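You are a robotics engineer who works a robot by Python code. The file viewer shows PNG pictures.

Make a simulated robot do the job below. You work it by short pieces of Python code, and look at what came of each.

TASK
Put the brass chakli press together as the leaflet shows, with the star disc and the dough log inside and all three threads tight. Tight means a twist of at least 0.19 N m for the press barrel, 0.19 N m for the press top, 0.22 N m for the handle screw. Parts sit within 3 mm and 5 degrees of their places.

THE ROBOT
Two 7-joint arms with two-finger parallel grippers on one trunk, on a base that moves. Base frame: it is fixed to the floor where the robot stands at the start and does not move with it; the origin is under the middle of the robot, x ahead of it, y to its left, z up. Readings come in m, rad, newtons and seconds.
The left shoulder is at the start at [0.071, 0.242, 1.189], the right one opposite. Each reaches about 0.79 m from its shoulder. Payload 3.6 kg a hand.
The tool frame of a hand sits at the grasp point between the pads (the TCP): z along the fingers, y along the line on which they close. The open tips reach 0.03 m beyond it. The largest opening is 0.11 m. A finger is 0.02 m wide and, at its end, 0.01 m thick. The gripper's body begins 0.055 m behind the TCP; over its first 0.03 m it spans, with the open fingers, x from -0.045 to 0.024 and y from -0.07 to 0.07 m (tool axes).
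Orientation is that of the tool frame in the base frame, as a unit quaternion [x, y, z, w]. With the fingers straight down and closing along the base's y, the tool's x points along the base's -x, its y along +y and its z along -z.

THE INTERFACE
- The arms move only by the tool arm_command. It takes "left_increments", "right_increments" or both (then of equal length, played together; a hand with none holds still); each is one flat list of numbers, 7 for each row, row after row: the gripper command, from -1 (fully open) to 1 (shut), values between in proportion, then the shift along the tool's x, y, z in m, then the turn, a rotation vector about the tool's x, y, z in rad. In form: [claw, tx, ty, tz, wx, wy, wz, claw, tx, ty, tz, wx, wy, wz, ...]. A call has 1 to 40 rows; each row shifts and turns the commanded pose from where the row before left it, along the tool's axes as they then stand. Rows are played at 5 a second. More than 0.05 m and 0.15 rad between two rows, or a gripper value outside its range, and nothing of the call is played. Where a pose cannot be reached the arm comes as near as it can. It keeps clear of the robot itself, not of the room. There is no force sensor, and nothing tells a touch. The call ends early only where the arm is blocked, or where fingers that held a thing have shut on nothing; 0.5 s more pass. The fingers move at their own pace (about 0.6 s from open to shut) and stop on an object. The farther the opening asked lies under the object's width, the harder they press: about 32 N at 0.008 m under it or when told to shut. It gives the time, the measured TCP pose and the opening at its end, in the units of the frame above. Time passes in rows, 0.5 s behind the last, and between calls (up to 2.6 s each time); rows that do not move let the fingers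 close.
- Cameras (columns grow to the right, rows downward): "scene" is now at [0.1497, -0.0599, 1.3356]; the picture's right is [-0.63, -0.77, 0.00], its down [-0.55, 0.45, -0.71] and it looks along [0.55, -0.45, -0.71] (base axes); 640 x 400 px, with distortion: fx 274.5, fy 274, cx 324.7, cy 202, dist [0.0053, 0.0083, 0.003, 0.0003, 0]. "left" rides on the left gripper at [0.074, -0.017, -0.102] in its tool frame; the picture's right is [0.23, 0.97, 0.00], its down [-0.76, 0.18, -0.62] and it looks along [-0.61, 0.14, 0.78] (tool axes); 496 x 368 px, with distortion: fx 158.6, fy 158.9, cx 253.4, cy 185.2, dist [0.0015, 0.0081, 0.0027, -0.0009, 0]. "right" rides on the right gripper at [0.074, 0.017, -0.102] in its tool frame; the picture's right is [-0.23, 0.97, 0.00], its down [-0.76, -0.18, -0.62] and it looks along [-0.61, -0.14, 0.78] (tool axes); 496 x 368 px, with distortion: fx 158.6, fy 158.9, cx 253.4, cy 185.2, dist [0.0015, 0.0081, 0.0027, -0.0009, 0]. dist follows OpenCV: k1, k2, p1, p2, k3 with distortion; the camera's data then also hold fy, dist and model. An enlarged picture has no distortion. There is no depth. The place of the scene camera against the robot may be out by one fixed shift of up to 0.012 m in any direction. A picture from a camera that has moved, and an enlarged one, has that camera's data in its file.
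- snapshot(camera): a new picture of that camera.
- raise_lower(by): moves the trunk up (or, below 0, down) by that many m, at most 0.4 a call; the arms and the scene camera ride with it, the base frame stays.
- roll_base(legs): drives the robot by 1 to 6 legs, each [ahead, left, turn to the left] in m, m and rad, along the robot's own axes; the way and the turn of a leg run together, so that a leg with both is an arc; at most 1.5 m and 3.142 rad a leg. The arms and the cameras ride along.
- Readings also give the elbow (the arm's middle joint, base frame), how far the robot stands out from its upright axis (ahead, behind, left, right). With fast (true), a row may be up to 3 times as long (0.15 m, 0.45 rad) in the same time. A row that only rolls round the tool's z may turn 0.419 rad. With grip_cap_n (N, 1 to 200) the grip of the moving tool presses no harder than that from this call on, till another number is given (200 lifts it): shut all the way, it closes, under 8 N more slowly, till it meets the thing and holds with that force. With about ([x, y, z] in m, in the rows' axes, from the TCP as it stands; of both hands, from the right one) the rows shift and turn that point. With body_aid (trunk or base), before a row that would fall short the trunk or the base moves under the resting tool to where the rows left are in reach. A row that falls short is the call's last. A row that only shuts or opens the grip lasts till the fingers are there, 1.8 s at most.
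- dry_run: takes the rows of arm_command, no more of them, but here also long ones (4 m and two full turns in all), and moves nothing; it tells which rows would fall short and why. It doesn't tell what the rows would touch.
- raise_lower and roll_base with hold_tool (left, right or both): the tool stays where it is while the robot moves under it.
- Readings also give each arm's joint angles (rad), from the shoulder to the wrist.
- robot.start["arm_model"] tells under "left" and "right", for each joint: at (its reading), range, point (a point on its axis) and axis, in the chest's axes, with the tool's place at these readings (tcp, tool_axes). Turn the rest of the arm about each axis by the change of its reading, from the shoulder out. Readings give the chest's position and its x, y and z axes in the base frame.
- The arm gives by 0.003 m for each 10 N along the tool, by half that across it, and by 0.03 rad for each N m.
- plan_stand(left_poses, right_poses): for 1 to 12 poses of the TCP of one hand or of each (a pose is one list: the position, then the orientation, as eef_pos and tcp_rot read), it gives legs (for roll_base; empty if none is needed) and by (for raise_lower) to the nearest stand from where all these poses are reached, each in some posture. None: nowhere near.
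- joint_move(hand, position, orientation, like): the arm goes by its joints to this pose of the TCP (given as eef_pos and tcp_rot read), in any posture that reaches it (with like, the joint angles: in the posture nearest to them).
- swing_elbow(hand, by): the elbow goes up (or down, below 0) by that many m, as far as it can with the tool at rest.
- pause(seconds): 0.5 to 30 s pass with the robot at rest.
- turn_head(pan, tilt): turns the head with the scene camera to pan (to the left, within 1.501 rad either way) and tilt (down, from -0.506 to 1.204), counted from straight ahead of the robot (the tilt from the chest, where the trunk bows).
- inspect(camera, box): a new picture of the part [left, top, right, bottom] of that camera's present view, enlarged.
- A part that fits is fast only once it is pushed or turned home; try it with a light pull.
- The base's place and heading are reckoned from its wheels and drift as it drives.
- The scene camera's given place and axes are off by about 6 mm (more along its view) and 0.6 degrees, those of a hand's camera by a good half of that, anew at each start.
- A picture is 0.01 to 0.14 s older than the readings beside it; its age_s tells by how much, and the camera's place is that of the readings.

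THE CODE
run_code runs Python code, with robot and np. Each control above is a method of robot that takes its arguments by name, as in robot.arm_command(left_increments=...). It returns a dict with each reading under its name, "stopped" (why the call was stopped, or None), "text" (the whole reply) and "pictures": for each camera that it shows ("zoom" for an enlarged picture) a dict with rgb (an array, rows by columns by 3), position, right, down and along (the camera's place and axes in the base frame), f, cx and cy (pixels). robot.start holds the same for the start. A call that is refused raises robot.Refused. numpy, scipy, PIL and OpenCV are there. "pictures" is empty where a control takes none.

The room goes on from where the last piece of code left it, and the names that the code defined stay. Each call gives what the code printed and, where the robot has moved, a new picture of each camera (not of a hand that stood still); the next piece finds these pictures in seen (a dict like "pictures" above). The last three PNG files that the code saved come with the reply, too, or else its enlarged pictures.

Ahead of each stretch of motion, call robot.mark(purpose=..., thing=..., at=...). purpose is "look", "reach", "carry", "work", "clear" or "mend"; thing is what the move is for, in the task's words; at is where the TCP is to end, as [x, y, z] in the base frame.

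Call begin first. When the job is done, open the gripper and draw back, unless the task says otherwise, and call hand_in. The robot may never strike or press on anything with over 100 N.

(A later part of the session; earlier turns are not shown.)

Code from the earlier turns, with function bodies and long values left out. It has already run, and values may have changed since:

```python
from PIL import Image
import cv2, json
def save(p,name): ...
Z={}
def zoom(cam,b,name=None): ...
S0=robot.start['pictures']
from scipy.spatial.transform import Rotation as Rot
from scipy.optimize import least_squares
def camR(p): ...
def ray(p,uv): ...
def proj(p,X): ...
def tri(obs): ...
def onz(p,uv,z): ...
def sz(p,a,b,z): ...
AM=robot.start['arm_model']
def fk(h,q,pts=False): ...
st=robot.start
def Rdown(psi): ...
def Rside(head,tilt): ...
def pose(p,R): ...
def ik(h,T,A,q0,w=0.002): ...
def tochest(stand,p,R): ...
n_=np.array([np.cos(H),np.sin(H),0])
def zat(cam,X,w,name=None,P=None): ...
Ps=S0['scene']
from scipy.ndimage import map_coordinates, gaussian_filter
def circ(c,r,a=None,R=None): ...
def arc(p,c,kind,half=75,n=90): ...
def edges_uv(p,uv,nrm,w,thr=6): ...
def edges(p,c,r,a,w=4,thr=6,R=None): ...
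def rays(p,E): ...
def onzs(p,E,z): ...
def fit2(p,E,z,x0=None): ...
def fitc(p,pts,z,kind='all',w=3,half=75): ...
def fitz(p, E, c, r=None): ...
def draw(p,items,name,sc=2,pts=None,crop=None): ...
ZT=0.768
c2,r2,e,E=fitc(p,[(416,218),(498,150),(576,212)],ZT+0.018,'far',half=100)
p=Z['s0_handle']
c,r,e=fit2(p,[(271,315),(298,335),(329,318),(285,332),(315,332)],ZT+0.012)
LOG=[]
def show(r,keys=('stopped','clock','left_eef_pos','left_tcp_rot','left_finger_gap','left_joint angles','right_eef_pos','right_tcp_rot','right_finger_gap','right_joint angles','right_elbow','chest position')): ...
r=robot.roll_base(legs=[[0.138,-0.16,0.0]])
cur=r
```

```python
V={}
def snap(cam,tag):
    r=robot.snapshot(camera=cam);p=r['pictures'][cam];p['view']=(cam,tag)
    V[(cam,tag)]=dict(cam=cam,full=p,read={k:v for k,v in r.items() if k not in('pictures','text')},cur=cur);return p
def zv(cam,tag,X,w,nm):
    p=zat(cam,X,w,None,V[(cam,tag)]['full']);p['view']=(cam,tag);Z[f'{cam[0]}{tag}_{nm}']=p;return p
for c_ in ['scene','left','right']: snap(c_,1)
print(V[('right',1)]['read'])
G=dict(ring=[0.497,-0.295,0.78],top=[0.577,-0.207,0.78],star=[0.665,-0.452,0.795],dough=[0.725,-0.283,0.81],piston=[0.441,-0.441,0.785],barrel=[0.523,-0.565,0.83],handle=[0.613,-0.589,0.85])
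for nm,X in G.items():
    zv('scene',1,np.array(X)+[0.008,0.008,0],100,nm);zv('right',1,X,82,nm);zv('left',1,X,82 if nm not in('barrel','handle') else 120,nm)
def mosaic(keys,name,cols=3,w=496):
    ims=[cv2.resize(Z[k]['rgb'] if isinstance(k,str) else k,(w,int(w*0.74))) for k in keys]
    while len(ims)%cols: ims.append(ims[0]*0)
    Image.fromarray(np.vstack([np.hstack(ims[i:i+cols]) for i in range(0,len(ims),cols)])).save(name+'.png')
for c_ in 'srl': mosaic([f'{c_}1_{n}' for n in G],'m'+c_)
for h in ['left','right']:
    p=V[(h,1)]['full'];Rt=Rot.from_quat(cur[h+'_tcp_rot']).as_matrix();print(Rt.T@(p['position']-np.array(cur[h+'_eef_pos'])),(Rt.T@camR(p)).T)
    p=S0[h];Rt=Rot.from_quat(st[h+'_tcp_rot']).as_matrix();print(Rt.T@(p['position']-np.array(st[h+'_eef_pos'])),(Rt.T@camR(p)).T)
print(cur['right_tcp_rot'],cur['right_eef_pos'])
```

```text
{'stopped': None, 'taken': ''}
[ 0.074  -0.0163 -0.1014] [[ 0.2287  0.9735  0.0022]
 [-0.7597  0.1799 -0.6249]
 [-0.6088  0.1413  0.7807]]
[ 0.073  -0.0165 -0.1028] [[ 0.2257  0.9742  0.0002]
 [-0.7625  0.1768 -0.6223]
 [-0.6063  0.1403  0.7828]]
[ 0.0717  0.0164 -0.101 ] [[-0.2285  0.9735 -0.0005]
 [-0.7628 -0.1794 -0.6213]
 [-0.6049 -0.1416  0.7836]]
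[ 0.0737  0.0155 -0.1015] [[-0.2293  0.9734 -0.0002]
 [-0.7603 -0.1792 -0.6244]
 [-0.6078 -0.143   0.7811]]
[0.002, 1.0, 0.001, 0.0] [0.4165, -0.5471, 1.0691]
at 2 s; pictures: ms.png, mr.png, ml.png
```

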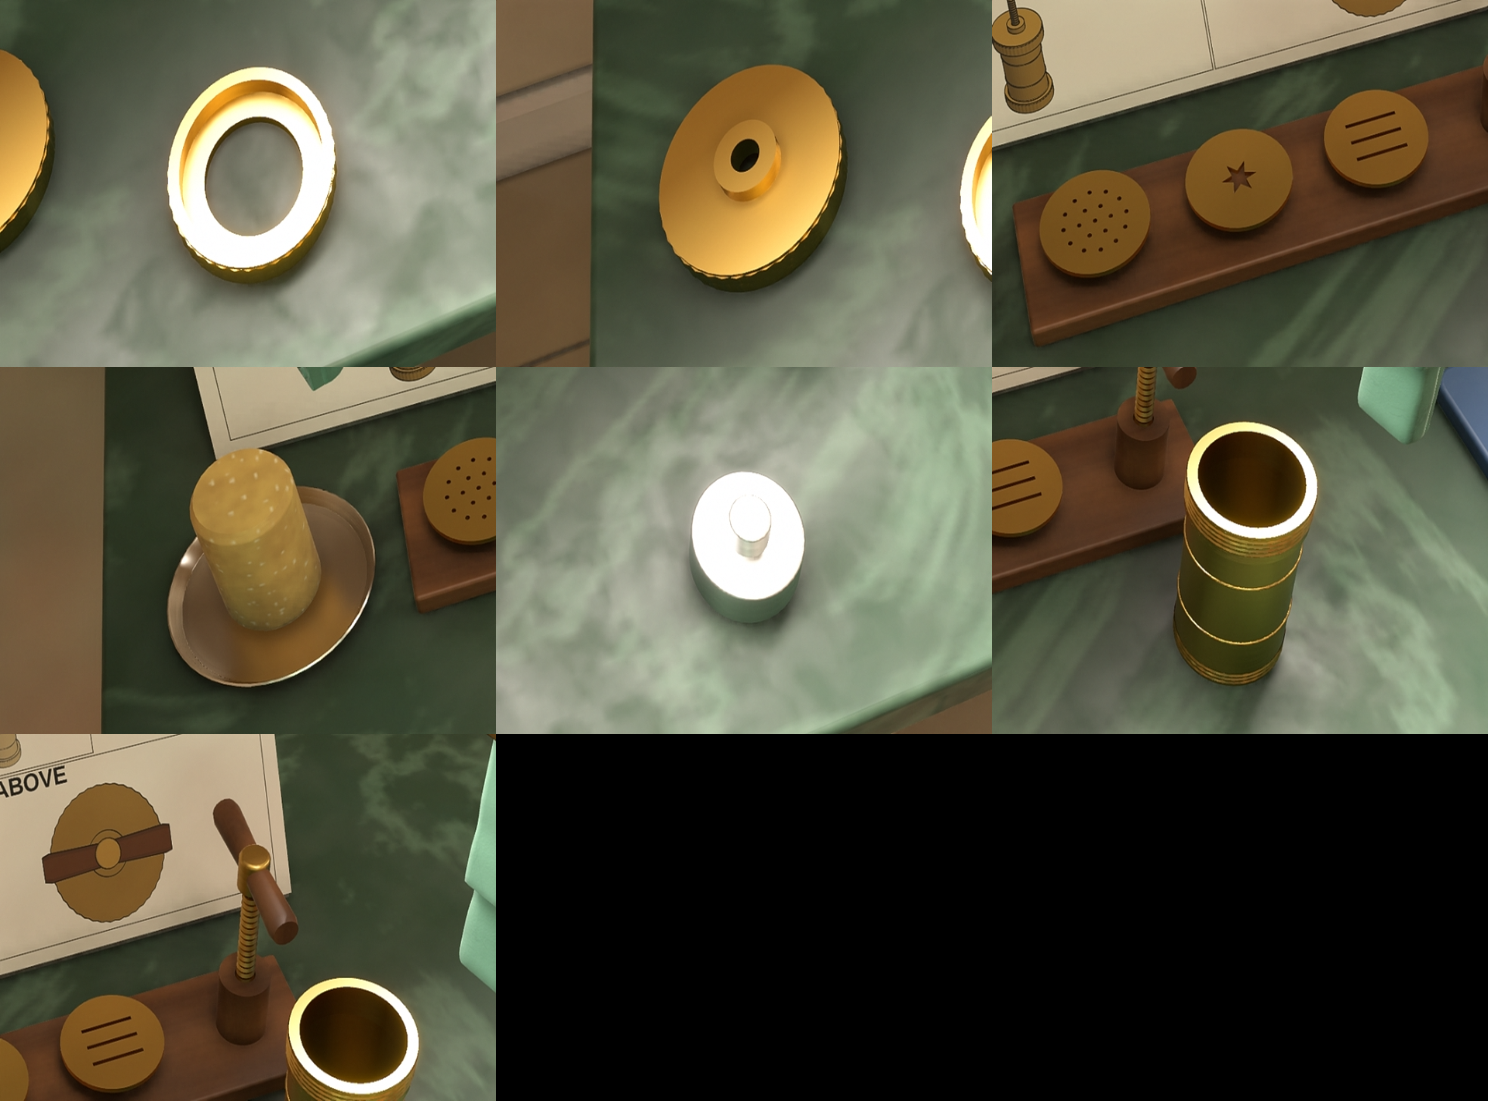

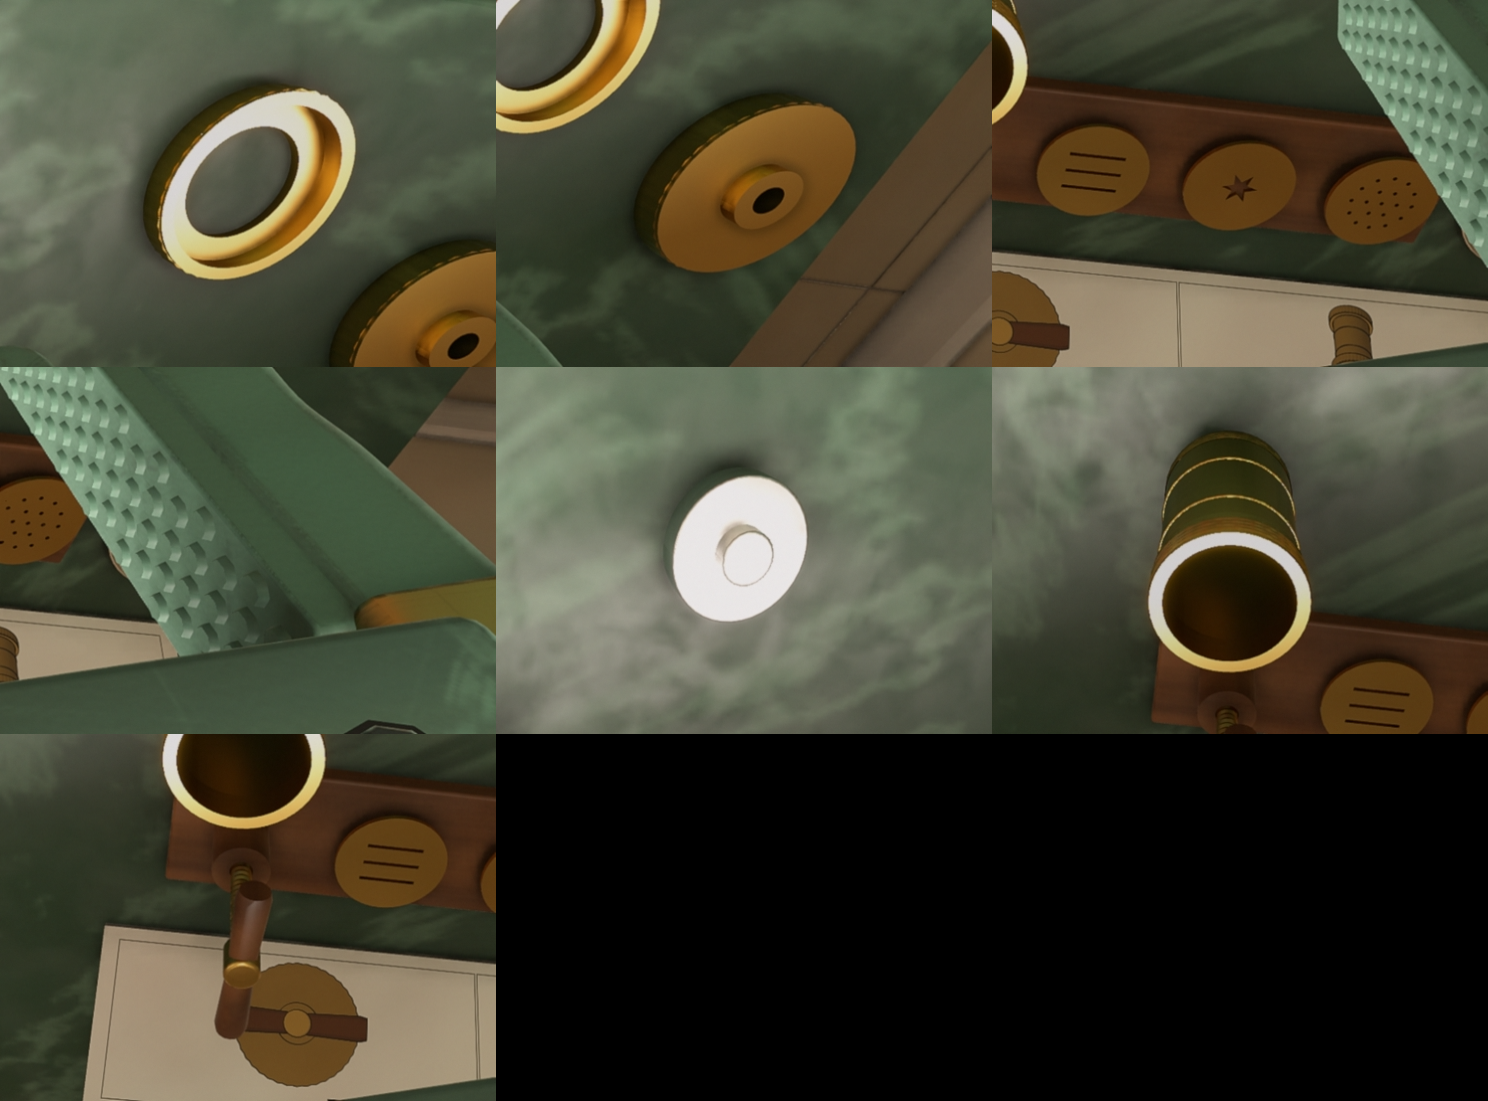

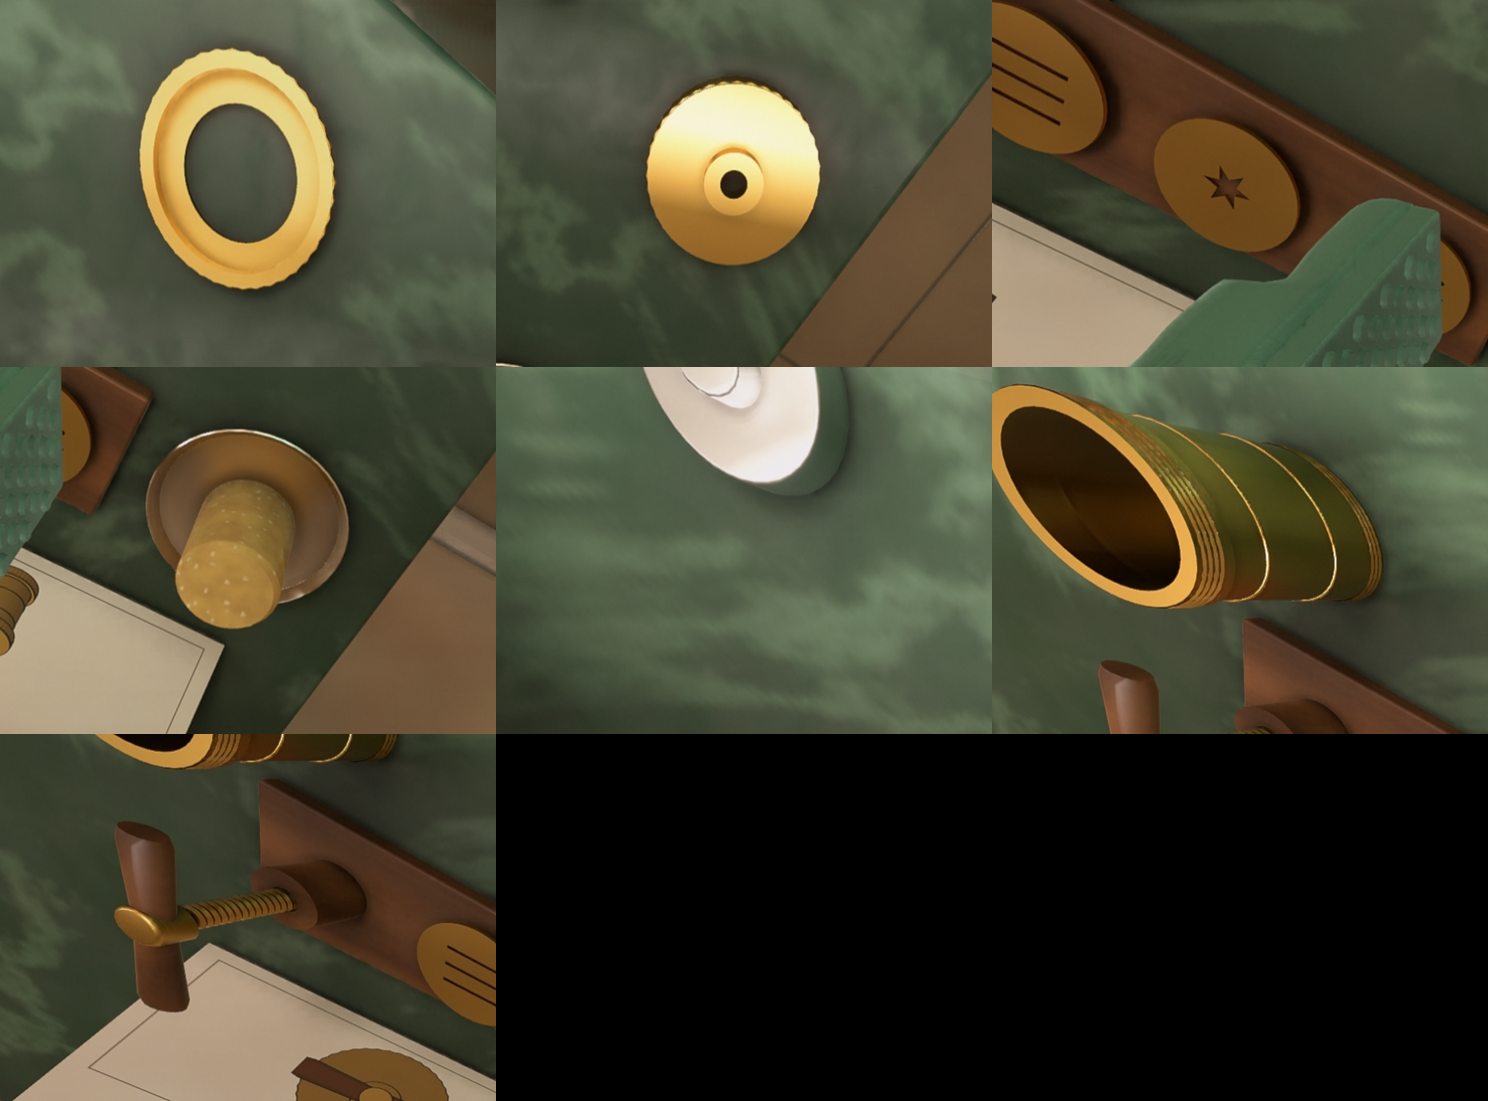

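```python
for c_ in ['scene','left','right']:
    p=V[(c_,1)]['full'];q=S0[c_]
    print(c_,p['position']-q['position'],Rot.from_matrix(camR(p)@camR(q).T).as_rotvec(),seen[c_]['position']-p['position'])
r=robot.dry_run(right_increments=[-1,0,0,0,0,0,0]);print(r)
def mz(k,uv,cell):
    # mosaic pixel to picture pixel
    Hh,W=Z[k]['rgb'].shape[:2];return [((u-496*(cell%3)+.5)*W/496-.5,(v-367*(cell//3)+.5)*Hh/367-.5) for u,v in uv]
print('star',tri([(Z['r1_star'],mz('r1_star',[(1239.5,188)],2)[0]),(Z['l1_star'],mz('l1_star',[(1227,187)],2)[0])]))
print('top',tri([(Z['r1_top'],mz('r1_top',[(768.5,200.5)],1)[0]),(Z['l1_top'],mz('l1_top',[(733.5,184)],1)[0])]))
print('hub',tri([(Z['r1_handle'],mz('r1_handle',[(241,974)],6)[0]),(Z['l1_handle'],mz('l1_handle',[(136,925)],6)[0])]))
print('barrel',tri([(Z['r1_barrel'],mz('r1_barrel',[(1229.5,602)],5)[0]),(Z['l1_barrel'],mz('l1_barrel',[(1095,502)],5)[0])]))
```

```text
scene [ 0.1399 -0.1626 -0.0002] [ 0.001   0.0006 -0.0036] [0. 0. 0.]
left [ 0.1386 -0.1627 -0.0009] [ 0.0008  0.0003 -0.0029] [0. 0. 0.]
right [ 0.1388 -0.1617 -0.0013] [ 0.0032  0.0017 -0.0052] [0. 0. 0.]
{'stopped': None, 'text': 'every row is in reach', 'every row is in reach': '', 'pictures': {}}
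star (array([ 0.6637, -0.4538,  0.7986]), [0.0004, 0.0004])
top (array([ 0.5731, -0.2119,  0.798 ]), [0.0006, 0.0006])
hub (array([ 0.6103, -0.592 ,  0.8862]), [0.0002, 0.0002])
barrel (array([ 0.5211, -0.5698,  0.8692]), [0.0001, 0.0001])
at 2 s; pictures: scene
```

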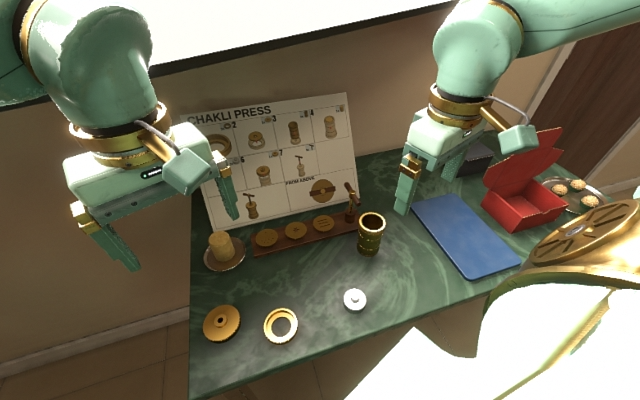

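```python
MT={'left':np.array([0.0737,-0.0167,-0.102]),'right':np.array([0.0737,0.0167,-0.102])}
def _mr(s):
    M=np.array([[s*0.2277,0.9737,0],[-0.7615,s*0.178,-0.623],[-0.6068,s*0.1419,0.782]]).T;U,_,Vt=np.linalg.svd(M);return U@Vt
MR={'left':_mr(1),'right':_mr(-1)}
RV=lambda v:Rot.from_rotvec(v).as_matrix()
VR=lambda R:Rot.from_matrix(R).as_rotvec()
def prior(v):
    p=v['full'];t=np.array(p['position']);R=camR(p);h=v['cam']
    if h!='scene':
        Rt=Rot.from_quat(v['cur'][h+'_tcp_rot']).as_matrix();t2=np.array(v['cur'][h+'_eef_pos'])+Rt@MT[h];R2=Rt@MR[h]
        t=(t+t2)/2;R=RV(VR(R2@R.T)/2)@R
    return t,R
MC={c_:np.zeros(6) for c_ in ['scene','left','right']}   # mount correction in camera axes
XY=dict(ring=[0.492,-0.298],top=[0.5731,-0.2119],star=[0.6637,-0.4538],slot=[0.636,-0.5235],piston=[0.436,-0.445],barrel=[0.5211,-0.5698],dough=[0.722,-0.287],handle=[0.6103,-0.592])
XY={k:np.array(v) for k,v in XY.items()}
CI={('ring','hole'):[0.778,0.0193,'all',0],('ring','in'):[0.788,0.028,'far',80],('top','hole'):[0.798,0.0056,'all',0],('star','o'):[0.798,0.027,'far',100],('slot','o'):[0.798,0.027,'far',100],('piston','o'):[0.791,0.0233,'all',0],('barrel','in'):[0.8692,0.0242,'all',0],('barrel','o'):[0.8692,0.029,'far',100]}
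OBS={}  # (view,circle)-> normalised image points
PTS={};POBS={}
def vpose(view,d=None,m=None):
    v=V[view]
    if 'pr' not in v: v['pr']=prior(v)
    t,R=v['pr'];d=v.setdefault('d',np.zeros(6)) if d is None else d;m=MC[v['cam']] if m is None else m
    R1=RV(d[3:])@R;return t+d[:3]+R1@m[:3],R1@RV(m[3:])
def cp(p):
    t,R=vpose(p['view']);q=dict(p);q.update(position=t,right=R[:,0],down=R[:,1],along=R[:,2]);return q
def norm_xy(p,E): return rays(p,E)@camR(p)
def observe(key,circles,ws=(12,5,2.5)):
    p=cp(Z[key]);allE=[]
    for ck in circles:
        z,r,kind,half=CI[ck];c=np.r_[XY[ck[0]],z];c00=c.copy()
        a=arc(p,c,kind,half)
        # coarse search of the shift by edge strength
        g=gaussian_filter(p['rgb'].astype(float),(1,1,0));gy,gx=np.gradient(g,axis=(0,1));uv=proj(p,circ(c,r,a));tg=proj(p,circ(c,r,a+1e-3))-uv;tg/=np.linalg.norm(tg,axis=1)[:,None]
        best=(-1,0,0);Hh,W=g.shape[:2];w=int(ws[0])
        for du in range(-w,w+1):
            for dv in range(-w,w+1):
                iu=np.clip((uv[:,0]+du).round().astype(int),0,W-1);iv=np.clip((uv[:,1]+dv).round().astype(int),0,Hh-1)
                s=np.sqrt(np.linalg.norm(gx[iv,iu]*tg[:,1:2]-gy[iv,iu]*tg[:,0:1],axis=1)).sum()
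                if s>best[0]: best=(s,du,dv)
        c=onz(p,proj(p,c)[0]+best[1:],z);rr=r
        for w in ws[1:]:
            E=edges(p,c,rr,a,w,thr=3);c,rr,e=fit2(p,E,z,np.r_[c[:2],rr])
        res=np.abs(np.linalg.norm(onzs(p,E,z)[:,:2]-c[:2],axis=1)-rr);E=E[res<max(3*e*1e-3,1.5e-4)]
        OBS[(p['view'],ck)]=norm_xy(p,E);allE+=list(E)
        print(key,ck,'shift mm',((c-c00)[:2]*1e3).round(2),'r',round(rr*1e3,2),'n',len(E),'e',round(e,3))
    return draw(p,[],None,1,allE)
def addpt(name,key,uv):
    p=cp(Z[key]);POBS[(p['view'],name)]=norm_xy(p,[uv])[0]
def ba(verbose=True):
    views=sorted({k[0] for k in OBS}|{k[0] for k in POBS},key=str);cks=sorted({k[1] for k in OBS});parts=sorted({c[0] for c in cks});cams=list(MC);pn=sorted({k[1] for k in POBS})
    idx={};x=[]
    def add(k,v): idx[k]=slice(len(x),len(x)+len(v));x.extend(v)
    for v in views: vpose(v);add(('v',v),V[v]['d'])
    for c in cams: add(('m',c),MC[c])
    for c in parts: add(('p',c),XY[c])
    for c in cks: add(('c',c),CI[c][:2])
    for c in pn: add(('q',c),PTS[c])
    def f(x):
        out=[];P={}
        for v in views:
            d=x[idx[('v',v)]];P[v]=vpose(v,d,x[idx[('m',v[0])]]);out.append(d/np.array([5e-4]*3+[1.7e-3]*3)/V[v].get('loose',1))
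        for c in cams: out.append(x[idx[('m',c)]]/(np.array([.01]*3+[.008]*3) if c=='scene' else np.array([.002,.002,.003]+[.004]*3)))
        for (v,ck),N in OBS.items():
            N=N[::max(1,len(N)//40)];t,R=P[v];z,r=x[idx[('c',ck)]];D=N@R.T;X=t+D*((z-t[2])/D[:,2])[:,None];xy=x[idx[('p',ck[0])]]
            dist=np.linalg.norm(np.r_[xy,z]-t);e=np.linalg.norm(X[:,:2]-xy,axis=1)-r
            if CI[ck][2]=='all': e=e-0.7*e.mean()
            out.append(e/((4e-5+1.2e-4*dist)*np.sqrt(len(e))))
        for (v,nm),N in POBS.items():
            t,R=P[v];c=(x[idx[('q',nm)]]-t)@R;out.append((c/np.linalg.norm(c)-N/np.linalg.norm(N))/6e-4)
        for nm in pn:
            if nm in TIE and ('c',TIE[nm]) in idx: out.append((x[idx[('q',nm)]]-np.r_[x[idx[('p',TIE[nm][0])]],x[idx[('c',TIE[nm])]][0]])/5e-5)
        for a,b in SAMEZ:
            if ('c',a) in idx and ('c',b) in idx: out.append([(x[idx[('c',a)]][0]-x[idx[('c',b)]][0])/5e-5])
        return np.concatenate(out)
    s=least_squares(f,np.array(x),x_scale=1e-3,method='lm');x=s.x;sd=np.sqrt(np.diag(np.linalg.pinv(s.jac.T@s.jac)))
    for v in views: V[v]['d']=x[idx[('v',v)]].copy()
    for c in cams: MC[c]=x[idx[('m',c)]].copy()
    for c in parts: XY[c]=x[idx[('p',c)]].copy()
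    for c in cks: CI[c][:2]=list(x[idx[('c',c)]])
    for c in pn: PTS[c]=x[idx[('q',c)]].copy()
    print('cost',round(2*s.cost,1))
    if verbose:
        for k,i in idx.items(): print(k,(x[i]*1e3).round(2),'sd',(sd[i]*1e3).round(1))
TIE={'starc':('star','o')};SAMEZ=[(('barrel','in'),('barrel','o')),(('star','o'),('slot','o'))]
PTS['starc']=np.array([0.6637,-0.4538,0.798])
addpt('starc','r1_star',mz('r1_star',[(1239.5,188)],2)[0]);addpt('starc','l1_star',mz('l1_star',[(1227,187)],2)[0]);addpt('starc','s1_star',mz('s1_star',[(1239,178)],2)[0])
ps=Z['s1_star'];o,d=ray(ps,mz('s1_star',[(1239,178)],2)[0]);e=PTS['starc']-o;e=e-d*(d@e);MC['scene'][:3]=camR(ps).T@e;print(e)
cl=lambda n:[k for k in CI if k[0]==n]
ims=[]
for c_ in 'rls':
    for n in ['ring','top','star','piston','barrel']:
        if c_=='l' and n=='piston': continue
        ims.append(observe(f'{c_}1_{n}',cl(n)+(cl('slot') if n=='star' and c_!='l' else [])))
mosaic(ims,'m',cols=5,w=380)
```

```text
[-0.0083 -0.0093 -0.0021]
r1_ring ('ring', 'hole') shift mm [3.41 0.42] r 19.53 n 180 e 0.006
r1_ring ('ring', 'in') shift mm [3.38 0.36] r 28.07 n 90 e 0.003
r1_top ('top', 'hole') shift mm [0.06 0.15] r 5.33 n 180 e 0.003
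r1_star ('star', 'o') shift mm [ 1.03 -0.02] r 27.39 n 83 e 0.01
r1_star ('slot', 'o') shift mm [2.08 0.53] r 27.36 n 89 e 0.012
r1_piston ('piston', 'o') shift mm [3.12 1.09] r 23.47 n 180 e 0.082
r1_barrel ('barrel', 'in') shift mm [ 1.17 -0.47] r 24.6 n 180 e 0.004
r1_barrel ('barrel', 'o') shift mm [ 1.26 -0.5 ] r 29.6 n 90 e 0.009
l1_ring ('ring', 'hole') shift mm [3.22 0.04] r 19.4 n 180 e 0.002
l1_ring ('ring', 'in') shift mm [ 1.09 -4.23] r 27.72 n 74 e 0.269
l1_top ('top', 'hole') shift mm [-0.74  0.21] r 5.3 n 180 e 0.006
l1_star ('star', 'o') shift mm [-0.24 -0.25] r 27.24 n 90 e 0.014
l1_barrel ('barrel', 'in') shift mm [ 0.13 -0.58] r 24.49 n 180 e 0.004
l1_barrel ('barrel', 'o') shift mm [ 0.27 -0.76] r 29.33 n 67 e 0.01
s1_ring ('ring', 'hole') shift mm [ 4.94 -1.2 ] r 18.56 n 162 e 0.226
s1_ring ('ring', 'in') shift mm [-1.63  0.64] r 29.04 n 73 e 0.191
s1_top ('top', 'hole') shift mm [ 1.8 -1.6] r 5.36 n 180 e 0.002
s1_star ('star', 'o') shift mm [ 0.68 -0.2 ] r 26.99 n 89 e 0.006
s1_star ('slot', 'o') shift mm [2.07 1.49] r 26.98 n 90 e 0.01
s1_piston ('piston', 'o') shift mm [6.23 0.2 ] r 23.24 n 166 e 0.041
s1_barrel ('barrel', 'in') shift mm [2.82 0.12] r 24.13 n 180 e 0.087
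s1_barrel ('barrel', 'o') shift mm [2.72 0.21] r 29.12 n 90 e 0.005
at 2 s; pictures: m.png
```

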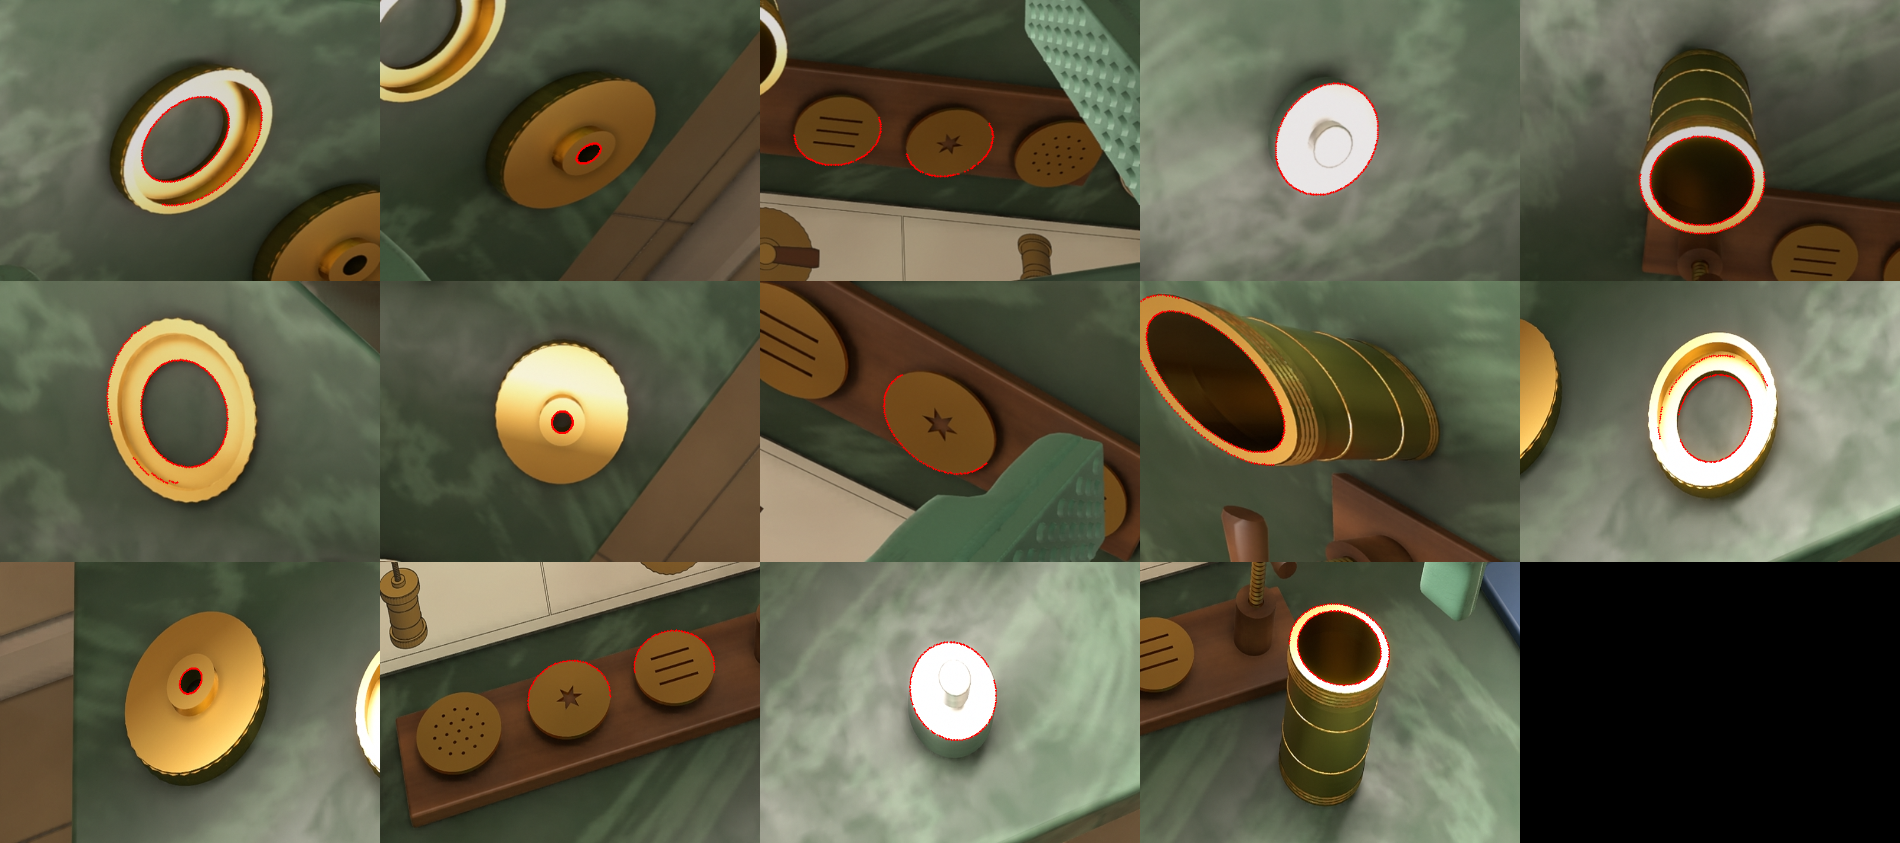

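```python
def edges_uv(p,uv,nrm,w,thr=6):
    im=gaussian_filter(p['rgb'].astype(float),(0.6,0.6,0))
    s=np.arange(-w,w+0.01,0.25);Q=uv[:,None]+s[None,:,None]*nrm[:,None]
    Vv=np.stack([map_coordinates(im[...,k],[Q[...,1],Q[...,0]],order=1,mode='nearest') for k in range(3)],-1)
    Gg=np.linalg.norm(gaussian_filter(Vv,(0,2.5,0),order=(0,1,0),mode='nearest'),axis=-1)*4
    i=Gg.argmax(1);n=np.arange(len(uv));j=np.clip(i,1,len(s)-2);a,b,c=Gg[n,j-1],Gg[n,j],Gg[n,j+1]
    o=np.clip(0.5*(a-c)/(a-2*b+c-1e-9),-1,1);E=Q[n,i]+nrm*(o*0.25)[:,None];Hh,W=im.shape[:2]
    ok=(i>0)&(i<len(s)-1)&(Gg.max(1)>thr)&(E[:,0]>1)&(E[:,0]<W-2)&(E[:,1]>1)&(E[:,1]<Hh-2)
    return E[ok]
for k in [(('left',1),('ring','in')),(('scene',1),('ring','in')),(('scene',1),('ring','hole'))]: OBS.pop(k)
ba(False)
for c_ in 'rls':
    for n in ['ring','top','star','piston','barrel']:
        if c_=='l' and n=='piston': continue
        observe(f'{c_}1_{n}',cl(n)+(cl('slot') if n=='star' and c_!='l' else []),ws=(2,3,2))
ba()
```

```text
cost 14.8
r1_ring ('ring', 'hole') shift mm [-0.02  0.  ] r 19.41 n 180 e 0.02
r1_ring ('ring', 'in') shift mm [-0.02  0.02] r 27.89 n 90 e 0.022
r1_top ('top', 'hole') shift mm [ 0.02 -0.  ] r 5.31 n 180 e 0.02
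r1_star ('star', 'o') shift mm [ 0.07 -0.02] r 27.11 n 87 e 0.026
r1_star ('slot', 'o') shift mm [-0.04 -0.  ] r 27.06 n 90 e 0.026
r1_piston ('piston', 'o') shift mm [-0.01  0.01] r 23.27 n 180 e 0.064
r1_barrel ('barrel', 'in') shift mm [-0.01 -0.  ] r 24.23 n 180 e 0.025
r1_barrel ('barrel', 'o') shift mm [ 0.04 -0.01] r 29.18 n 90 e 0.024
l1_ring ('ring', 'hole') shift mm [ 0.03 -0.02] r 19.4 n 180 e 0.014
l1_ring ('ring', 'in') shift mm [0.01 0.01] r 27.91 n 90 e 0.019
l1_top ('top', 'hole') shift mm [-0.04  0.03] r 5.31 n 180 e 0.016
l1_star ('star', 'o') shift mm [ 0.09 -0.11] r 27.11 n 90 e 0.027
l1_barrel ('barrel', 'in') shift mm [-0.06  0.04] r 24.32 n 180 e 0.019
l1_barrel ('barrel', 'o') shift mm [ 0.05 -0.08] r 29.15 n 66 e 0.026
s1_ring ('ring', 'hole') shift mm [ 0.12 -0.15] r 19.42 n 180 e 0.023
s1_ring ('ring', 'in') shift mm [ 0.11 -0.14] r 27.9 n 90 e 0.016
s1_top ('top', 'hole') shift mm [ 0.03 -0.01] r 5.37 n 180 e 0.01
s1_star ('star', 'o') shift mm [ 0.12 -0.05] r 27.07 n 88 e 0.031
s1_star ('slot', 'o') shift mm [0.04 0.02] r 27.06 n 89 e 0.026
s1_piston ('piston', 'o') shift mm [-0.01  0.02] r 23.33 n 170 e 0.045
s1_barrel ('barrel', 'in') shift mm [-0.   -0.01] r 24.28 n 180 e 0.026
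s1_barrel ('barrel', 'o') shift mm [ 0.   -0.06] r 29.18 n 90 e 0.028
cost 14.4
('v', ('left', 1)) [ 0.04 -0.02  0.06  0.26  0.56 -0.17] sd [0.5 0.5 0.5 1.6 1.6 1.6]
('v', ('right', 1)) [-0.01  0.03 -0.06  0.15  0.17  0.25] sd [0.5 0.5 0.5 1.6 1.6 1.6]
('v', ('scene', 1)) [-0.04 -0.01 -0.   -0.28 -0.16 -0.03] sd [0.5 0.5 0.5 1.7 1.7 1.7]
('m', 'scene') [12.17  6.97 -5.77  6.56  2.33 -1.27] sd [2.2 2.  3.  3.  3.3 3. ]
('m', 'left') [-0.54  1.03 -0.8   2.71  1.07  2.06] sd [1.8 1.7 2.2 2.7 2.9 2.7]
('m', 'right') [ 0.5  -0.73  1.24  1.1   1.33 -0.7 ] sd [2.  1.6 2.1 2.7 3.1 2.8]
('p', 'barrel') [ 519.94 -568.68] sd [2.4 2.5]
('p', 'piston') [ 438.17 -443.54] sd [2.  1.8]
('p', 'ring') [ 494.1  -297.79] sd [2.2 1.9]
('p', 'slot') [ 635.22 -521.7 ] sd [3.3 2.3]
('p', 'star') [ 661.38 -453.13] sd [3.4 2. ]
('p', 'top') [ 571.76 -211.5 ] sd [2.8 2.5]
('c', ('barrel', 'in')) [871.49  24.3 ] sd [4.  0.3]
('c', ('barrel', 'o')) [871.5   29.24] sd [4.  0.3]
('c', ('piston', 'o')) [792.3   23.32] sd [4.6 0.3]
('c', ('ring', 'hole')) [778.81  19.42] sd [4.9 0.3]
('c', ('ring', 'in')) [788.65  27.93] sd [4.8 0.3]
('c', ('slot', 'o')) [799.74  27.08] sd [4.8 0.3]
('c', ('star', 'o')) [799.74  27.19] sd [4.8 0.3]
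('c', ('top', 'hole')) [797.75   5.33] sd [4.9 0.2]
('q', 'starc') [ 661.37 -453.12  799.73] sd [3.4 2.  4.8]
at 2 s; pictures: none, as the robot has not moved
```

```python
CH=np.array(cur['chest axes']).T;CP=np.array(cur['chest position'])
def tc(p,R): return CH.T@(np.array(p)-CP),CH.T@R
CMD={'left':[np.array([0.5455,-0.2283,1.091]),Rdown(-0.0035)],'right':[np.array([0.417,-0.5467,1.0693]),Rdown(-0.004)]}
GAP={'left':0.11,'right':0.11}
claw=lambda g:float(np.clip(1-g/0.055,-1,1))
def rows(h,path):
    p,R=CMD[h];out=[]
    for (p2,R2,g) in path:
        out+=[claw(g)]+list(R.T@(np.array(p2)-p))+list(VR(R.T@R2));p,R=np.array(p2),R2
    return [float(v) for v in out]
def ease(n,a=0.5):
    s=np.arange(1,n+1)/n;return (1-a)*s+a*(3*s**2-2*s**3)
def bez(P,s):
    P=[np.array(p,float) for p in P]
    while len(P)>1: P=[(1-s)*P[i]+s*P[i+1] for i in range(len(P)-1)]
    return P[0]
def args(L,Rr):
    a={}
    if L and Rr:
        n=max(len(L),len(Rr));L=L+[L[-1]]*(n-len(L));Rr=Rr+[Rr[-1]]*(n-len(Rr))
    if L: a['left_increments']=rows('left',L)
    if Rr: a['right_increments']=rows('right',Rr)
    return a
def dry(L=None,R=None):
    a=args(L,R)
    for k,v in a.items():
        m=np.array(v).reshape(-1,7);print(k,len(m),'max step',np.linalg.norm(m[:,1:4],axis=1).max().round(3),np.linalg.norm(m[:,4:],axis=1).max().round(3))
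    t=robot.dry_run(**a)['text'];print(t);return t
def err(h):
    p,R=CMD[h];return ((np.array(cur[h+'_eef_pos'])-p)*1e3).round(1),(VR(Rot.from_quat(cur[h+'_tcp_rot']).as_matrix()@R.T)*1e3).round(1)
def go(L=None,R=None,**kw):
    global cur
    r=robot.arm_command(**args(L,R),**kw);cur=r
    for h,P in (('left',L),('right',R)):
        if P: CMD[h]=[np.array(P[-1][0]),P[-1][1]];GAP[h]=P[-1][2]
    LOG.append(dict({k:v for k,v in r.items() if k!='pictures'},cmd={h:(CMD[h][0].copy(),CMD[h][1].copy()) for h in CMD}))
    print('t',r['clock'],'stopped',r['stopped'],'chest',r['chest position'])
    if r['stopped']: print(r['text'])
    for h in ['left','right']: print(' ',h,r[h+'_eef_pos'],'err mm,mrad',*err(h),'gap',r[h+'_finger_gap'],'q',r[h+'_joint angles'])
    return r
def simik(h,path,q=None):
    q=np.array(cur[h+'_joint angles']) if q is None else q
    for p,R,g in path: q,e=ik(h,*tc(p,R),q)
    P=fk(h,q,True)[2]@CH.T+CP;print(h,q.round(2),round(e,4),'elbow',P[3].round(2),'wrist',P[5].round(2));return q
ZT=0.774
rng=np.random.default_rng(0)
for hd in [-0.8,-1.0]:
    Rl=Rside(hd,np.radians(25));pl=np.r_[XY['ring'],ZT+0.025]-0.016*np.array([np.cos(hd),np.sin(hd),0]);sol=[]
    for i in range(40):
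        lo,hi=np.array(AM['left']['range']).T;q,e=ik('left',*tc(pl,Rl),rng.uniform(lo,hi),w=0.0005)
        if e<0.002: sol.append(np.r_[q,(fk('left',q,True)[2]@CH.T+CP)[3]])
    sol=np.array(sol);print(hd);print(sol[np.argsort(sol[:,-1])].round(2))
```

```text
-0.8
[[ 0.19  0.14 -1.12  1.79 -0.23 -0.74 -2.37  0.24  0.1   0.88]
 [ 0.19  0.14 -1.12  1.79 -0.24 -0.74 -2.36  0.24  0.1   0.88]
 [-0.09 -0.06 -0.8   1.79  2.84  0.61 -0.23  0.16  0.04  0.88]
 [-0.09 -0.06 -0.8   1.79  2.84  0.61 -0.23  0.16  0.04  0.88]
 [ 0.37  0.21 -1.32  1.79  2.42  0.85  0.66  0.29  0.12  0.89]
 [ 0.38  0.21 -1.32  1.79  2.42  0.85  0.66  0.29  0.12  0.89]
 [-0.17 -0.14 -0.71  1.79  0.13 -0.6   2.98  0.14  0.02  0.89]
 [-0.17 -0.14 -0.71  1.79  0.13 -0.6   2.98  0.14  0.02  0.89]
 [ 0.53  0.23 -1.5   1.79  2.36  0.95  0.84  0.33  0.12  0.9 ]
 [-0.34 -0.38 -0.49  1.79  0.45 -0.65  2.38  0.1  -0.05  0.93]
 [ 0.74  0.23 -1.72  1.79  2.32  1.08  1.05  0.38  0.12  0.93]
 [ 0.8   0.22 -1.78  1.79 -0.22 -1.12 -1.44  0.4   0.12  0.94]
 [ 1.16  0.06 -2.18  1.79  2.33  1.36  1.45  0.47  0.07  1.01]
 [ 1.2   0.02 -2.24  1.79  2.34  1.39  1.5   0.48  0.06  1.02]]
-1.0
[[ 0.03  0.04 -0.82  1.79  0.42 -0.67  2.98  0.2   0.07  0.88]
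 [ 0.03  0.04 -0.82  1.79  0.42 -0.67  2.98  0.2   0.07  0.88]
 [-0.09 -0.09 -0.67  1.79  0.57 -0.74  2.68  0.16  0.04  0.88]
 [ 0.38  0.25 -1.23  1.79  2.84  0.64  0.32  0.29  0.13  0.89]
 [ 0.38  0.25 -1.23  1.79  2.84  0.64  0.32  0.29  0.13  0.89]
 [-0.2  -0.24 -0.52  1.79  0.68 -0.83  2.41  0.14 -0.01  0.9 ]
 [ 0.49  0.28 -1.36  1.79  2.73  0.66  0.54  0.32  0.14  0.9 ]
 [ 0.57  0.3  -1.45  1.79 -0.12 -0.69 -2.1   0.34  0.14  0.91]
 [-0.27 -0.38 -0.41  1.79  0.74 -0.92  2.23  0.12 -0.05  0.92]
 [-0.27 -0.38 -0.41  1.79  0.74 -0.93  2.22  0.12 -0.05  0.92]
 [-0.27 -0.38 -0.41  1.79  0.74 -0.93  2.22  0.12 -0.05  0.92]
 [-0.27 -0.38 -0.41  1.79  0.74 -0.93  2.22  0.12 -0.05  0.92]
 [-0.27 -0.38 -0.41  1.79  0.74 -0.93  2.22  0.12 -0.05  0.92]
 [ 0.64  0.3  -1.53  1.79  2.61  0.72  0.8   0.36  0.15  0.92]
 [ 0.95  0.26 -1.89  1.79 -0.25 -0.88 -1.45  0.43  0.13  0.97]
 [ 1.01  0.24 -1.95  1.79 -0.25 -0.91 -1.37  0.44  0.13  0.98]
 [ 1.02  0.24 -1.96  1.79 -0.25 -0.92 -1.35  0.44  0.13  0.98]
 [ 1.07  0.21 -2.02  1.79 -0.25 -0.95 -1.27  0.45  0.12  0.99]
 [ 1.09  0.2  -2.05  1.79 -0.25 -0.96 -1.23  0.46  0.12  1.  ]
 [ 1.16  0.17 -2.13  1.79  2.37  1.01  1.48  0.47  0.11  1.01]
 [ 1.47 -0.13 -2.52  1.79 -0.09 -1.27 -0.54  0.5   0.02  1.09]]
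at 2 s; pictures: none, as the robot has not moved
```

```python
HD=-0.9;TL=np.radians(25);RL=Rside(HD,TL);hv=np.array([np.cos(HD),np.sin(HD),0])
pl=np.r_[XY['ring'],ZT+0.025]-0.016*hv
pre=pl-0.11*RL[:,2]+[0,0,0.015]
p0=CMD['left'][0];h0=-0.0035-np.pi
n=20
Lp=[(bez([p0,p0+[-0.04,0.06,0],pre+[0,0.02,0.08],pre],s),Rside(h0+(HD-h0)*s,np.pi/2+(TL-np.pi/2)*s**1.6),0.11+(0.085-0.11)*s) for s in ease(n,0.15)]
print(pre);dry(L=Lp);simik('left',Lp)
p0=CMD['right'][0];hov=np.r_[XY['star'],0.88]
PS=-1.8
Rp=[(bez([p0,p0+[0.12,0.02,-0.01],hov+[-0.02,-0.01,0.08],hov],s),Rdown(-0.004+(PS+0.004)*s),0.11+(0.072-0.11)*s) for s in ease(n,0.5)]
dry(R=Rp);q=simik('right',Rp);dry(Lp,Rp)
for nm,z in [('ring',0.82),('barrel',0.9),('ring',0.9),('dough',0.85),('piston',0.83),('top',0.81),('handle',0.9),('ring',1.03)]:
    print(nm,end=' ');simik('right',[(np.r_[XY[nm],z],Rdown(PS),0)],q)
# leaflet
s1=cp(V[('scene',1)]['full'])
print('leaf bottom',onz(s1,(211,230),ZT),onz(s1,(360,200),ZT),'u',onz(s1,(211,230),ZT)@n_,onz(s1,(360,200),ZT)@n_,'star u',XY['star']@n_[:2],'dough u',XY['dough']@n_[:2])
print(tri([(S0['scene'],(354,66)),(V[('scene',1)]['full'],(348,93))]))
```

```text
[ 0.4222 -0.2072  0.8605]
left_increments 20 max step 0.018 0.14
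left hand would fall short: row 16, 17, 18, 19, 20 (row 16: joint 5 at its end (1 is at the shoulder); short by 0.005 m and 0.052 rad; the last pose is in reach with the trunk moved by 0.05 m; with body_aid the robot looks for a place from which the rows are in reach)
left [-0.65 -0.38 -0.37  2.24 -2.84  1.06 -1.6 ] 0.0093 elbow [ 0.03 -0.04  0.97] wrist [ 0.31 -0.07  0.93]
right_increments 20 max step 0.023 0.112
every row is in reach
right [-1.08  2.55  0.59  1.55 -1.43  0.97 -0.95] 0.0 elbow [ 0.47 -0.57  1.26] wrist [ 0.66 -0.45  1.07]
left_increments 20 max step 0.018 0.14
right_increments 20 max step 0.023 0.112
left hand would fall short: row 16, 17, 18, 19, 20 (row 16: joint 5 at its end (1 is at the shoulder); short by 0.005 m and 0.052 rad; the last pose is in reach with the trunk moved by 0.05 m; with body_aid the robot looks for a place from which the rows are in reach)
ring right [-1.13  2.55  0.64  2.22 -2.11  0.8   0.1 ] 0.0551 elbow [ 0.47 -0.56  1.24] wrist [ 0.49 -0.36  1.04]
barrel right [-0.57  2.17  0.04  2.04 -1.64  0.84 -0.93] 0.0 elbow [ 0.35 -0.66  1.3 ] wrist [ 0.52 -0.57  1.09]
ring right [-1.13  2.55  0.89  2.26 -2.03  1.15 -0.04] 0.0142 elbow [ 0.47 -0.56  1.25] wrist [ 0.49 -0.32  1.1 ]
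dough right [-1.13  2.55  0.8   1.71 -1.63  0.78 -0.55] 0.1092 elbow [ 0.47 -0.56  1.25] wrist [ 0.63 -0.38  1.08]
piston right [-1.13  2.19  0.47  2.35 -2.4   1.01 -0.11] 0.0001 elbow [ 0.4  -0.65  1.22] wrist [ 0.44 -0.44  1.02]
top right [-1.13  2.55  0.75  2.09 -1.93  0.7  -0.04] 0.1255 elbow [ 0.47 -0.56  1.25] wrist [ 0.53 -0.35  1.06]
handle right [-0.87  2.2   0.39  1.64 -1.49  1.02 -1.25] 0.0 elbow [ 0.39 -0.65  1.27] wrist [ 0.61 -0.59  1.09]
ring right [-0.81  2.55  1.02  2.28 -1.64  1.34 -0.25] 0.0001 elbow [ 0.44 -0.56  1.33] wrist [ 0.49 -0.3   1.22]
leaf bottom [ 0.8217 -0.2921  0.774 ] [ 0.6529 -0.6749  0.774 ] u 0.8719073066382729 0.8491740364835481 star u 0.7787992298751811 dough u 0.7768340836249406
(array([ 0.8275, -0.7453,  1.0149]), [0.0036, 0.0036])
at 2 s; pictures: scene
```

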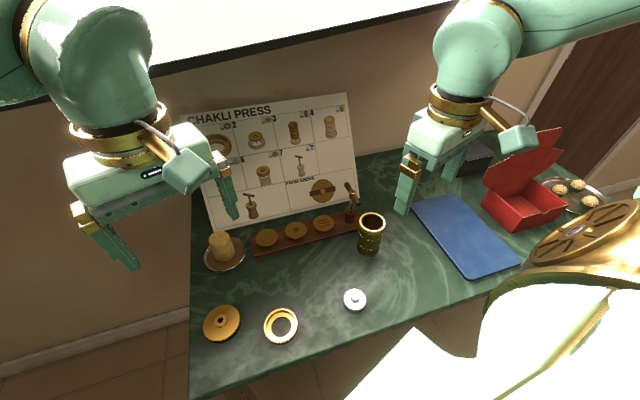

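```python
for nm,z in [('ring',0.82),('dough',0.85),('top',0.81)]:
    print(nm);dry(R=Rp+[(np.r_[XY[nm],z],Rdown(PS),0.07)])
for q0 in [[2.0,0.6,-2.0,1.55,-1.6,1.5,-1.5],[2.0,0.6,-2.0,1.55,0.7,-1.5,1.5],[1.5,0.3,-1.3,1.55,-1.8,1.8,-1.5],[2.0,0.6,2.0,1.55,1.6,-1.5,-1.5]]:
    print('seed',q0);q=np.array(q0)
    for nm,z in [('star',0.88),('ring',0.82),('barrel',0.9),('ring',0.9),('dough',0.85),('piston',0.83),('top',0.81),('handle',0.9),('ring',1.03)]:
        print(nm,end=' ');qq=simik('right',[(np.r_[XY[nm],z],Rdown(PS),0)],q)
        if nm=='star': q=qq
```

```text
ring
right_increments 21 max step 0.236 0.112
right hand would fall short: row 21 (row 21: joint 1, 2 at its end (1 is at the shoulder); short by 0.115 m and 0.0 rad; another posture of the arm reaches the last pose; with body_aid the robot looks for a place from which the rows are in reach)
dough
right_increments 21 max step 0.179 0.112
right hand would fall short: row 21 (row 21: joint 1, 2 at its end (1 is at the shoulder); short by 0.153 m and 0.0 rad; another posture of the arm reaches the last pose; with body_aid the robot looks for a place from which the rows are in reach)
top
right_increments 21 max step 0.267 0.112
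right hand would fall short: row 21 (row 21: joint 1, 2 at its end (1 is at the shoulder); short by 0.212 m and 0.0 rad; another posture of the arm reaches the last pose; with body_aid the robot looks for a place from which the rows are in reach)
seed [2.0, 0.6, -2.0, 1.55, -1.6, 1.5, -1.5]
star right [ 1.82  0.77 -2.12  1.55 -1.84  1.3  -0.97] 0.0 elbow [ 0.45 -0.6   1.2 ] wrist [ 0.66 -0.45  1.07]
ring right [ 1.57  0.6  -2.05  2.09 -2.37  1.37 -0.12] 0.0001 elbow [ 0.48 -0.56  1.14] wrist [ 0.49 -0.3   1.01]
barrel right [ 1.95  1.41 -2.17  2.04 -2.13  1.46 -1.12] 0.0 elbow [ 0.29 -0.71  1.19] wrist [ 0.52 -0.57  1.09]
ring right [ 1.79  0.63 -2.01  2.23 -2.19  1.45 -0.14] 0.0 elbow [ 0.48 -0.57  1.19] wrist [ 0.49 -0.3   1.09]
dough right [ 1.65  0.25 -2.02  1.08 -1.77  1.34 -0.92] 0.0 elbow [ 0.52 -0.46  1.16] wrist [ 0.72 -0.29  1.04]
piston right [ 1.66  1.16 -2.23  2.35 -2.49  1.31 -0.38] 0.0001 elbow [ 0.35 -0.68  1.16] wrist [ 0.44 -0.44  1.02]
top right [ 1.58  0.27 -2.02  1.65 -2.12  1.3  -0.25] 0.0 elbow [ 0.51 -0.46  1.13] wrist [ 0.57 -0.21  1.  ]
handle right [ 1.95  1.15 -2.2   1.64 -1.88  1.36 -1.29] 0.0 elbow [ 0.36 -0.68  1.21] wrist [ 0.61 -0.59  1.09]
ring right [ 2.14  0.67 -1.9   2.28 -1.82  1.57 -0.28] 0.0 elbow [ 0.45 -0.58  1.29] wrist [ 0.49 -0.3   1.22]
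seed [2.0, 0.6, -2.0, 1.55, 0.7, -1.5, 1.5]
star right [ 1.79  0.79 -2.07  1.55  2.01 -1.33  2.91] 0.0 elbow [ 0.45 -0.61  1.19] wrist [ 0.66 -0.45  1.07]
ring right [ 1.95  0.34 -2.55  1.88  2.12 -0.7   2.98] 0.0588 elbow [ 0.51 -0.49  1.23] wrist [ 0.56 -0.32  1.01]
barrel right [ 1.87  1.41 -2.07  2.04  1.86 -1.48  2.87] 0.0 elbow [ 0.28 -0.71  1.19] wrist [ 0.52 -0.57  1.09]
ring right [ 2.22  0.34 -2.55  2.04  2.3  -0.77  2.98] 0.0532 elbow [ 0.48 -0.49  1.31] wrist [ 0.55 -0.31  1.09]
dough right [ 1.64  0.25 -2.    1.08  2.11 -1.35  2.98] 0.0 elbow [ 0.52 -0.46  1.15] wrist [ 0.72 -0.29  1.04]
piston right [-0.1   0.03  0.14  2.37  1.35 -2.84  2.98] 0.0195 elbow [ 0.16 -0.42  0.88] wrist [ 0.42 -0.44  1.01]
top right [ 1.91 -0.01 -2.55  1.53  2.37 -0.73  2.98] 0.0314 elbow [ 0.52 -0.38  1.22] wrist [ 0.6  -0.22  1.  ]
handle right [ 1.85  1.17 -2.07  1.63  2.01 -1.42  2.65] 0.0 elbow [ 0.36 -0.68  1.19] wrist [ 0.61 -0.59  1.09]
ring right [ 2.71  0.25 -2.55  2.22  2.64 -0.85  2.98] 0.0215 elbow [ 0.4  -0.47  1.43] wrist [ 0.51 -0.29  1.23]
seed [1.5, 0.3, -1.3, 1.55, -1.8, 1.8, -1.5]
star right [ 1.41  0.84 -1.5   1.55 -2.29  1.7  -1.14] 0.0 elbow [ 0.43 -0.62  1.12] wrist [ 0.66 -0.45  1.07]
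ring right [ 1.15  0.68 -1.57  2.09 -2.69  1.8  -0.47] 0.0 elbow [ 0.43 -0.58  1.05] wrist [ 0.49 -0.3   1.01]
barrel right [ 1.36  1.43 -1.51  2.04 -2.22  1.59 -1.19] 0.0 elbow [ 0.28 -0.71  1.16] wrist [ 0.52 -0.57  1.09]
ring right [ 1.33  0.7  -1.52  2.23 -2.55  1.94 -0.47] 0.0 elbow [ 0.45 -0.58  1.09] wrist [ 0.49 -0.3   1.09]
dough right [ 1.4   0.3  -1.51  1.08 -2.33  1.68 -1.06] 0.0 elbow [ 0.5  -0.47  1.1 ] wrist [ 0.72 -0.29  1.04]
piston right [ 1.11  1.24 -1.61  2.35 -2.61  1.54 -0.6 ] 0.0 elbow [ 0.32 -0.69  1.11] wrist [ 0.44 -0.44  1.02]
top right [ 1.22  0.34 -1.56  1.65 -2.59  1.76 -0.56] 0.0 elbow [ 0.48 -0.48  1.05] wrist [ 0.57 -0.21  1.  ]
handle right [ 1.41  1.2  -1.48  1.64 -2.19  1.65 -1.4 ] 0.0 elbow [ 0.34 -0.68  1.15] wrist [ 0.61 -0.59  1.09]
ring right [ 1.64  0.7  -1.37  2.28 -2.25  2.14 -0.5 ] 0.0 elbow [ 0.47 -0.58  1.17] wrist [ 0.49 -0.3   1.22]
seed [2.0, 0.6, 2.0, 1.55, 1.6, -1.5, -1.5]
star right [ 2.03 -0.38  2.49  1.55 -1.74 -0.96  1.19] 0.0003 elbow [ 0.5  -0.3   1.26] wrist [ 0.66 -0.45  1.07]
ring right [ 1.86 -0.38  2.55  1.91 -1.1  -1.3   0.67] 0.1349 elbow [ 0.51 -0.3   1.21] wrist [ 0.54 -0.47  0.98]
barrel right [ 2.13 -0.2   2.37  2.04 -1.45 -0.9   0.41] 0.0001 elbow [ 0.5  -0.36  1.29] wrist [ 0.52 -0.57  1.09]
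ring right [ 2.15 -0.38  2.55  2.17 -1.17 -1.36  0.6 ] 0.14 elbow [ 0.49 -0.3   1.29] wrist [ 0.51 -0.49  1.07]
dough right [ 1.71 -0.38  2.55  0.68 -2.03 -1.33  2.12] 0.0319 elbow [ 0.51 -0.3   1.16] wrist [ 0.76 -0.3   1.03]
piston right [ 1.94 -0.38  2.55  2.31 -0.83 -1.04  0.08] 0.0324 elbow [ 0.5  -0.3   1.23] wrist [ 0.44 -0.49  1.02]
top right [ 1.3  -0.38  2.55  0.05 -2.02 -1.85  2.75] 0.1151 elbow [ 0.47 -0.3   1.05] wrist [ 0.72 -0.19  0.95]
handle right [ 2.07 -0.1   2.38  1.64 -1.73 -0.97  0.83] 0.0 elbow [ 0.51 -0.39  1.28] wrist [ 0.61 -0.59  1.09]
ring right [ 2.63 -0.38  2.55  2.33 -1.52 -1.37  0.81] 0.1407 elbow [ 0.41 -0.3   1.41] wrist [ 0.49 -0.49  1.2 ]
at 2 s; pictures: scene
```

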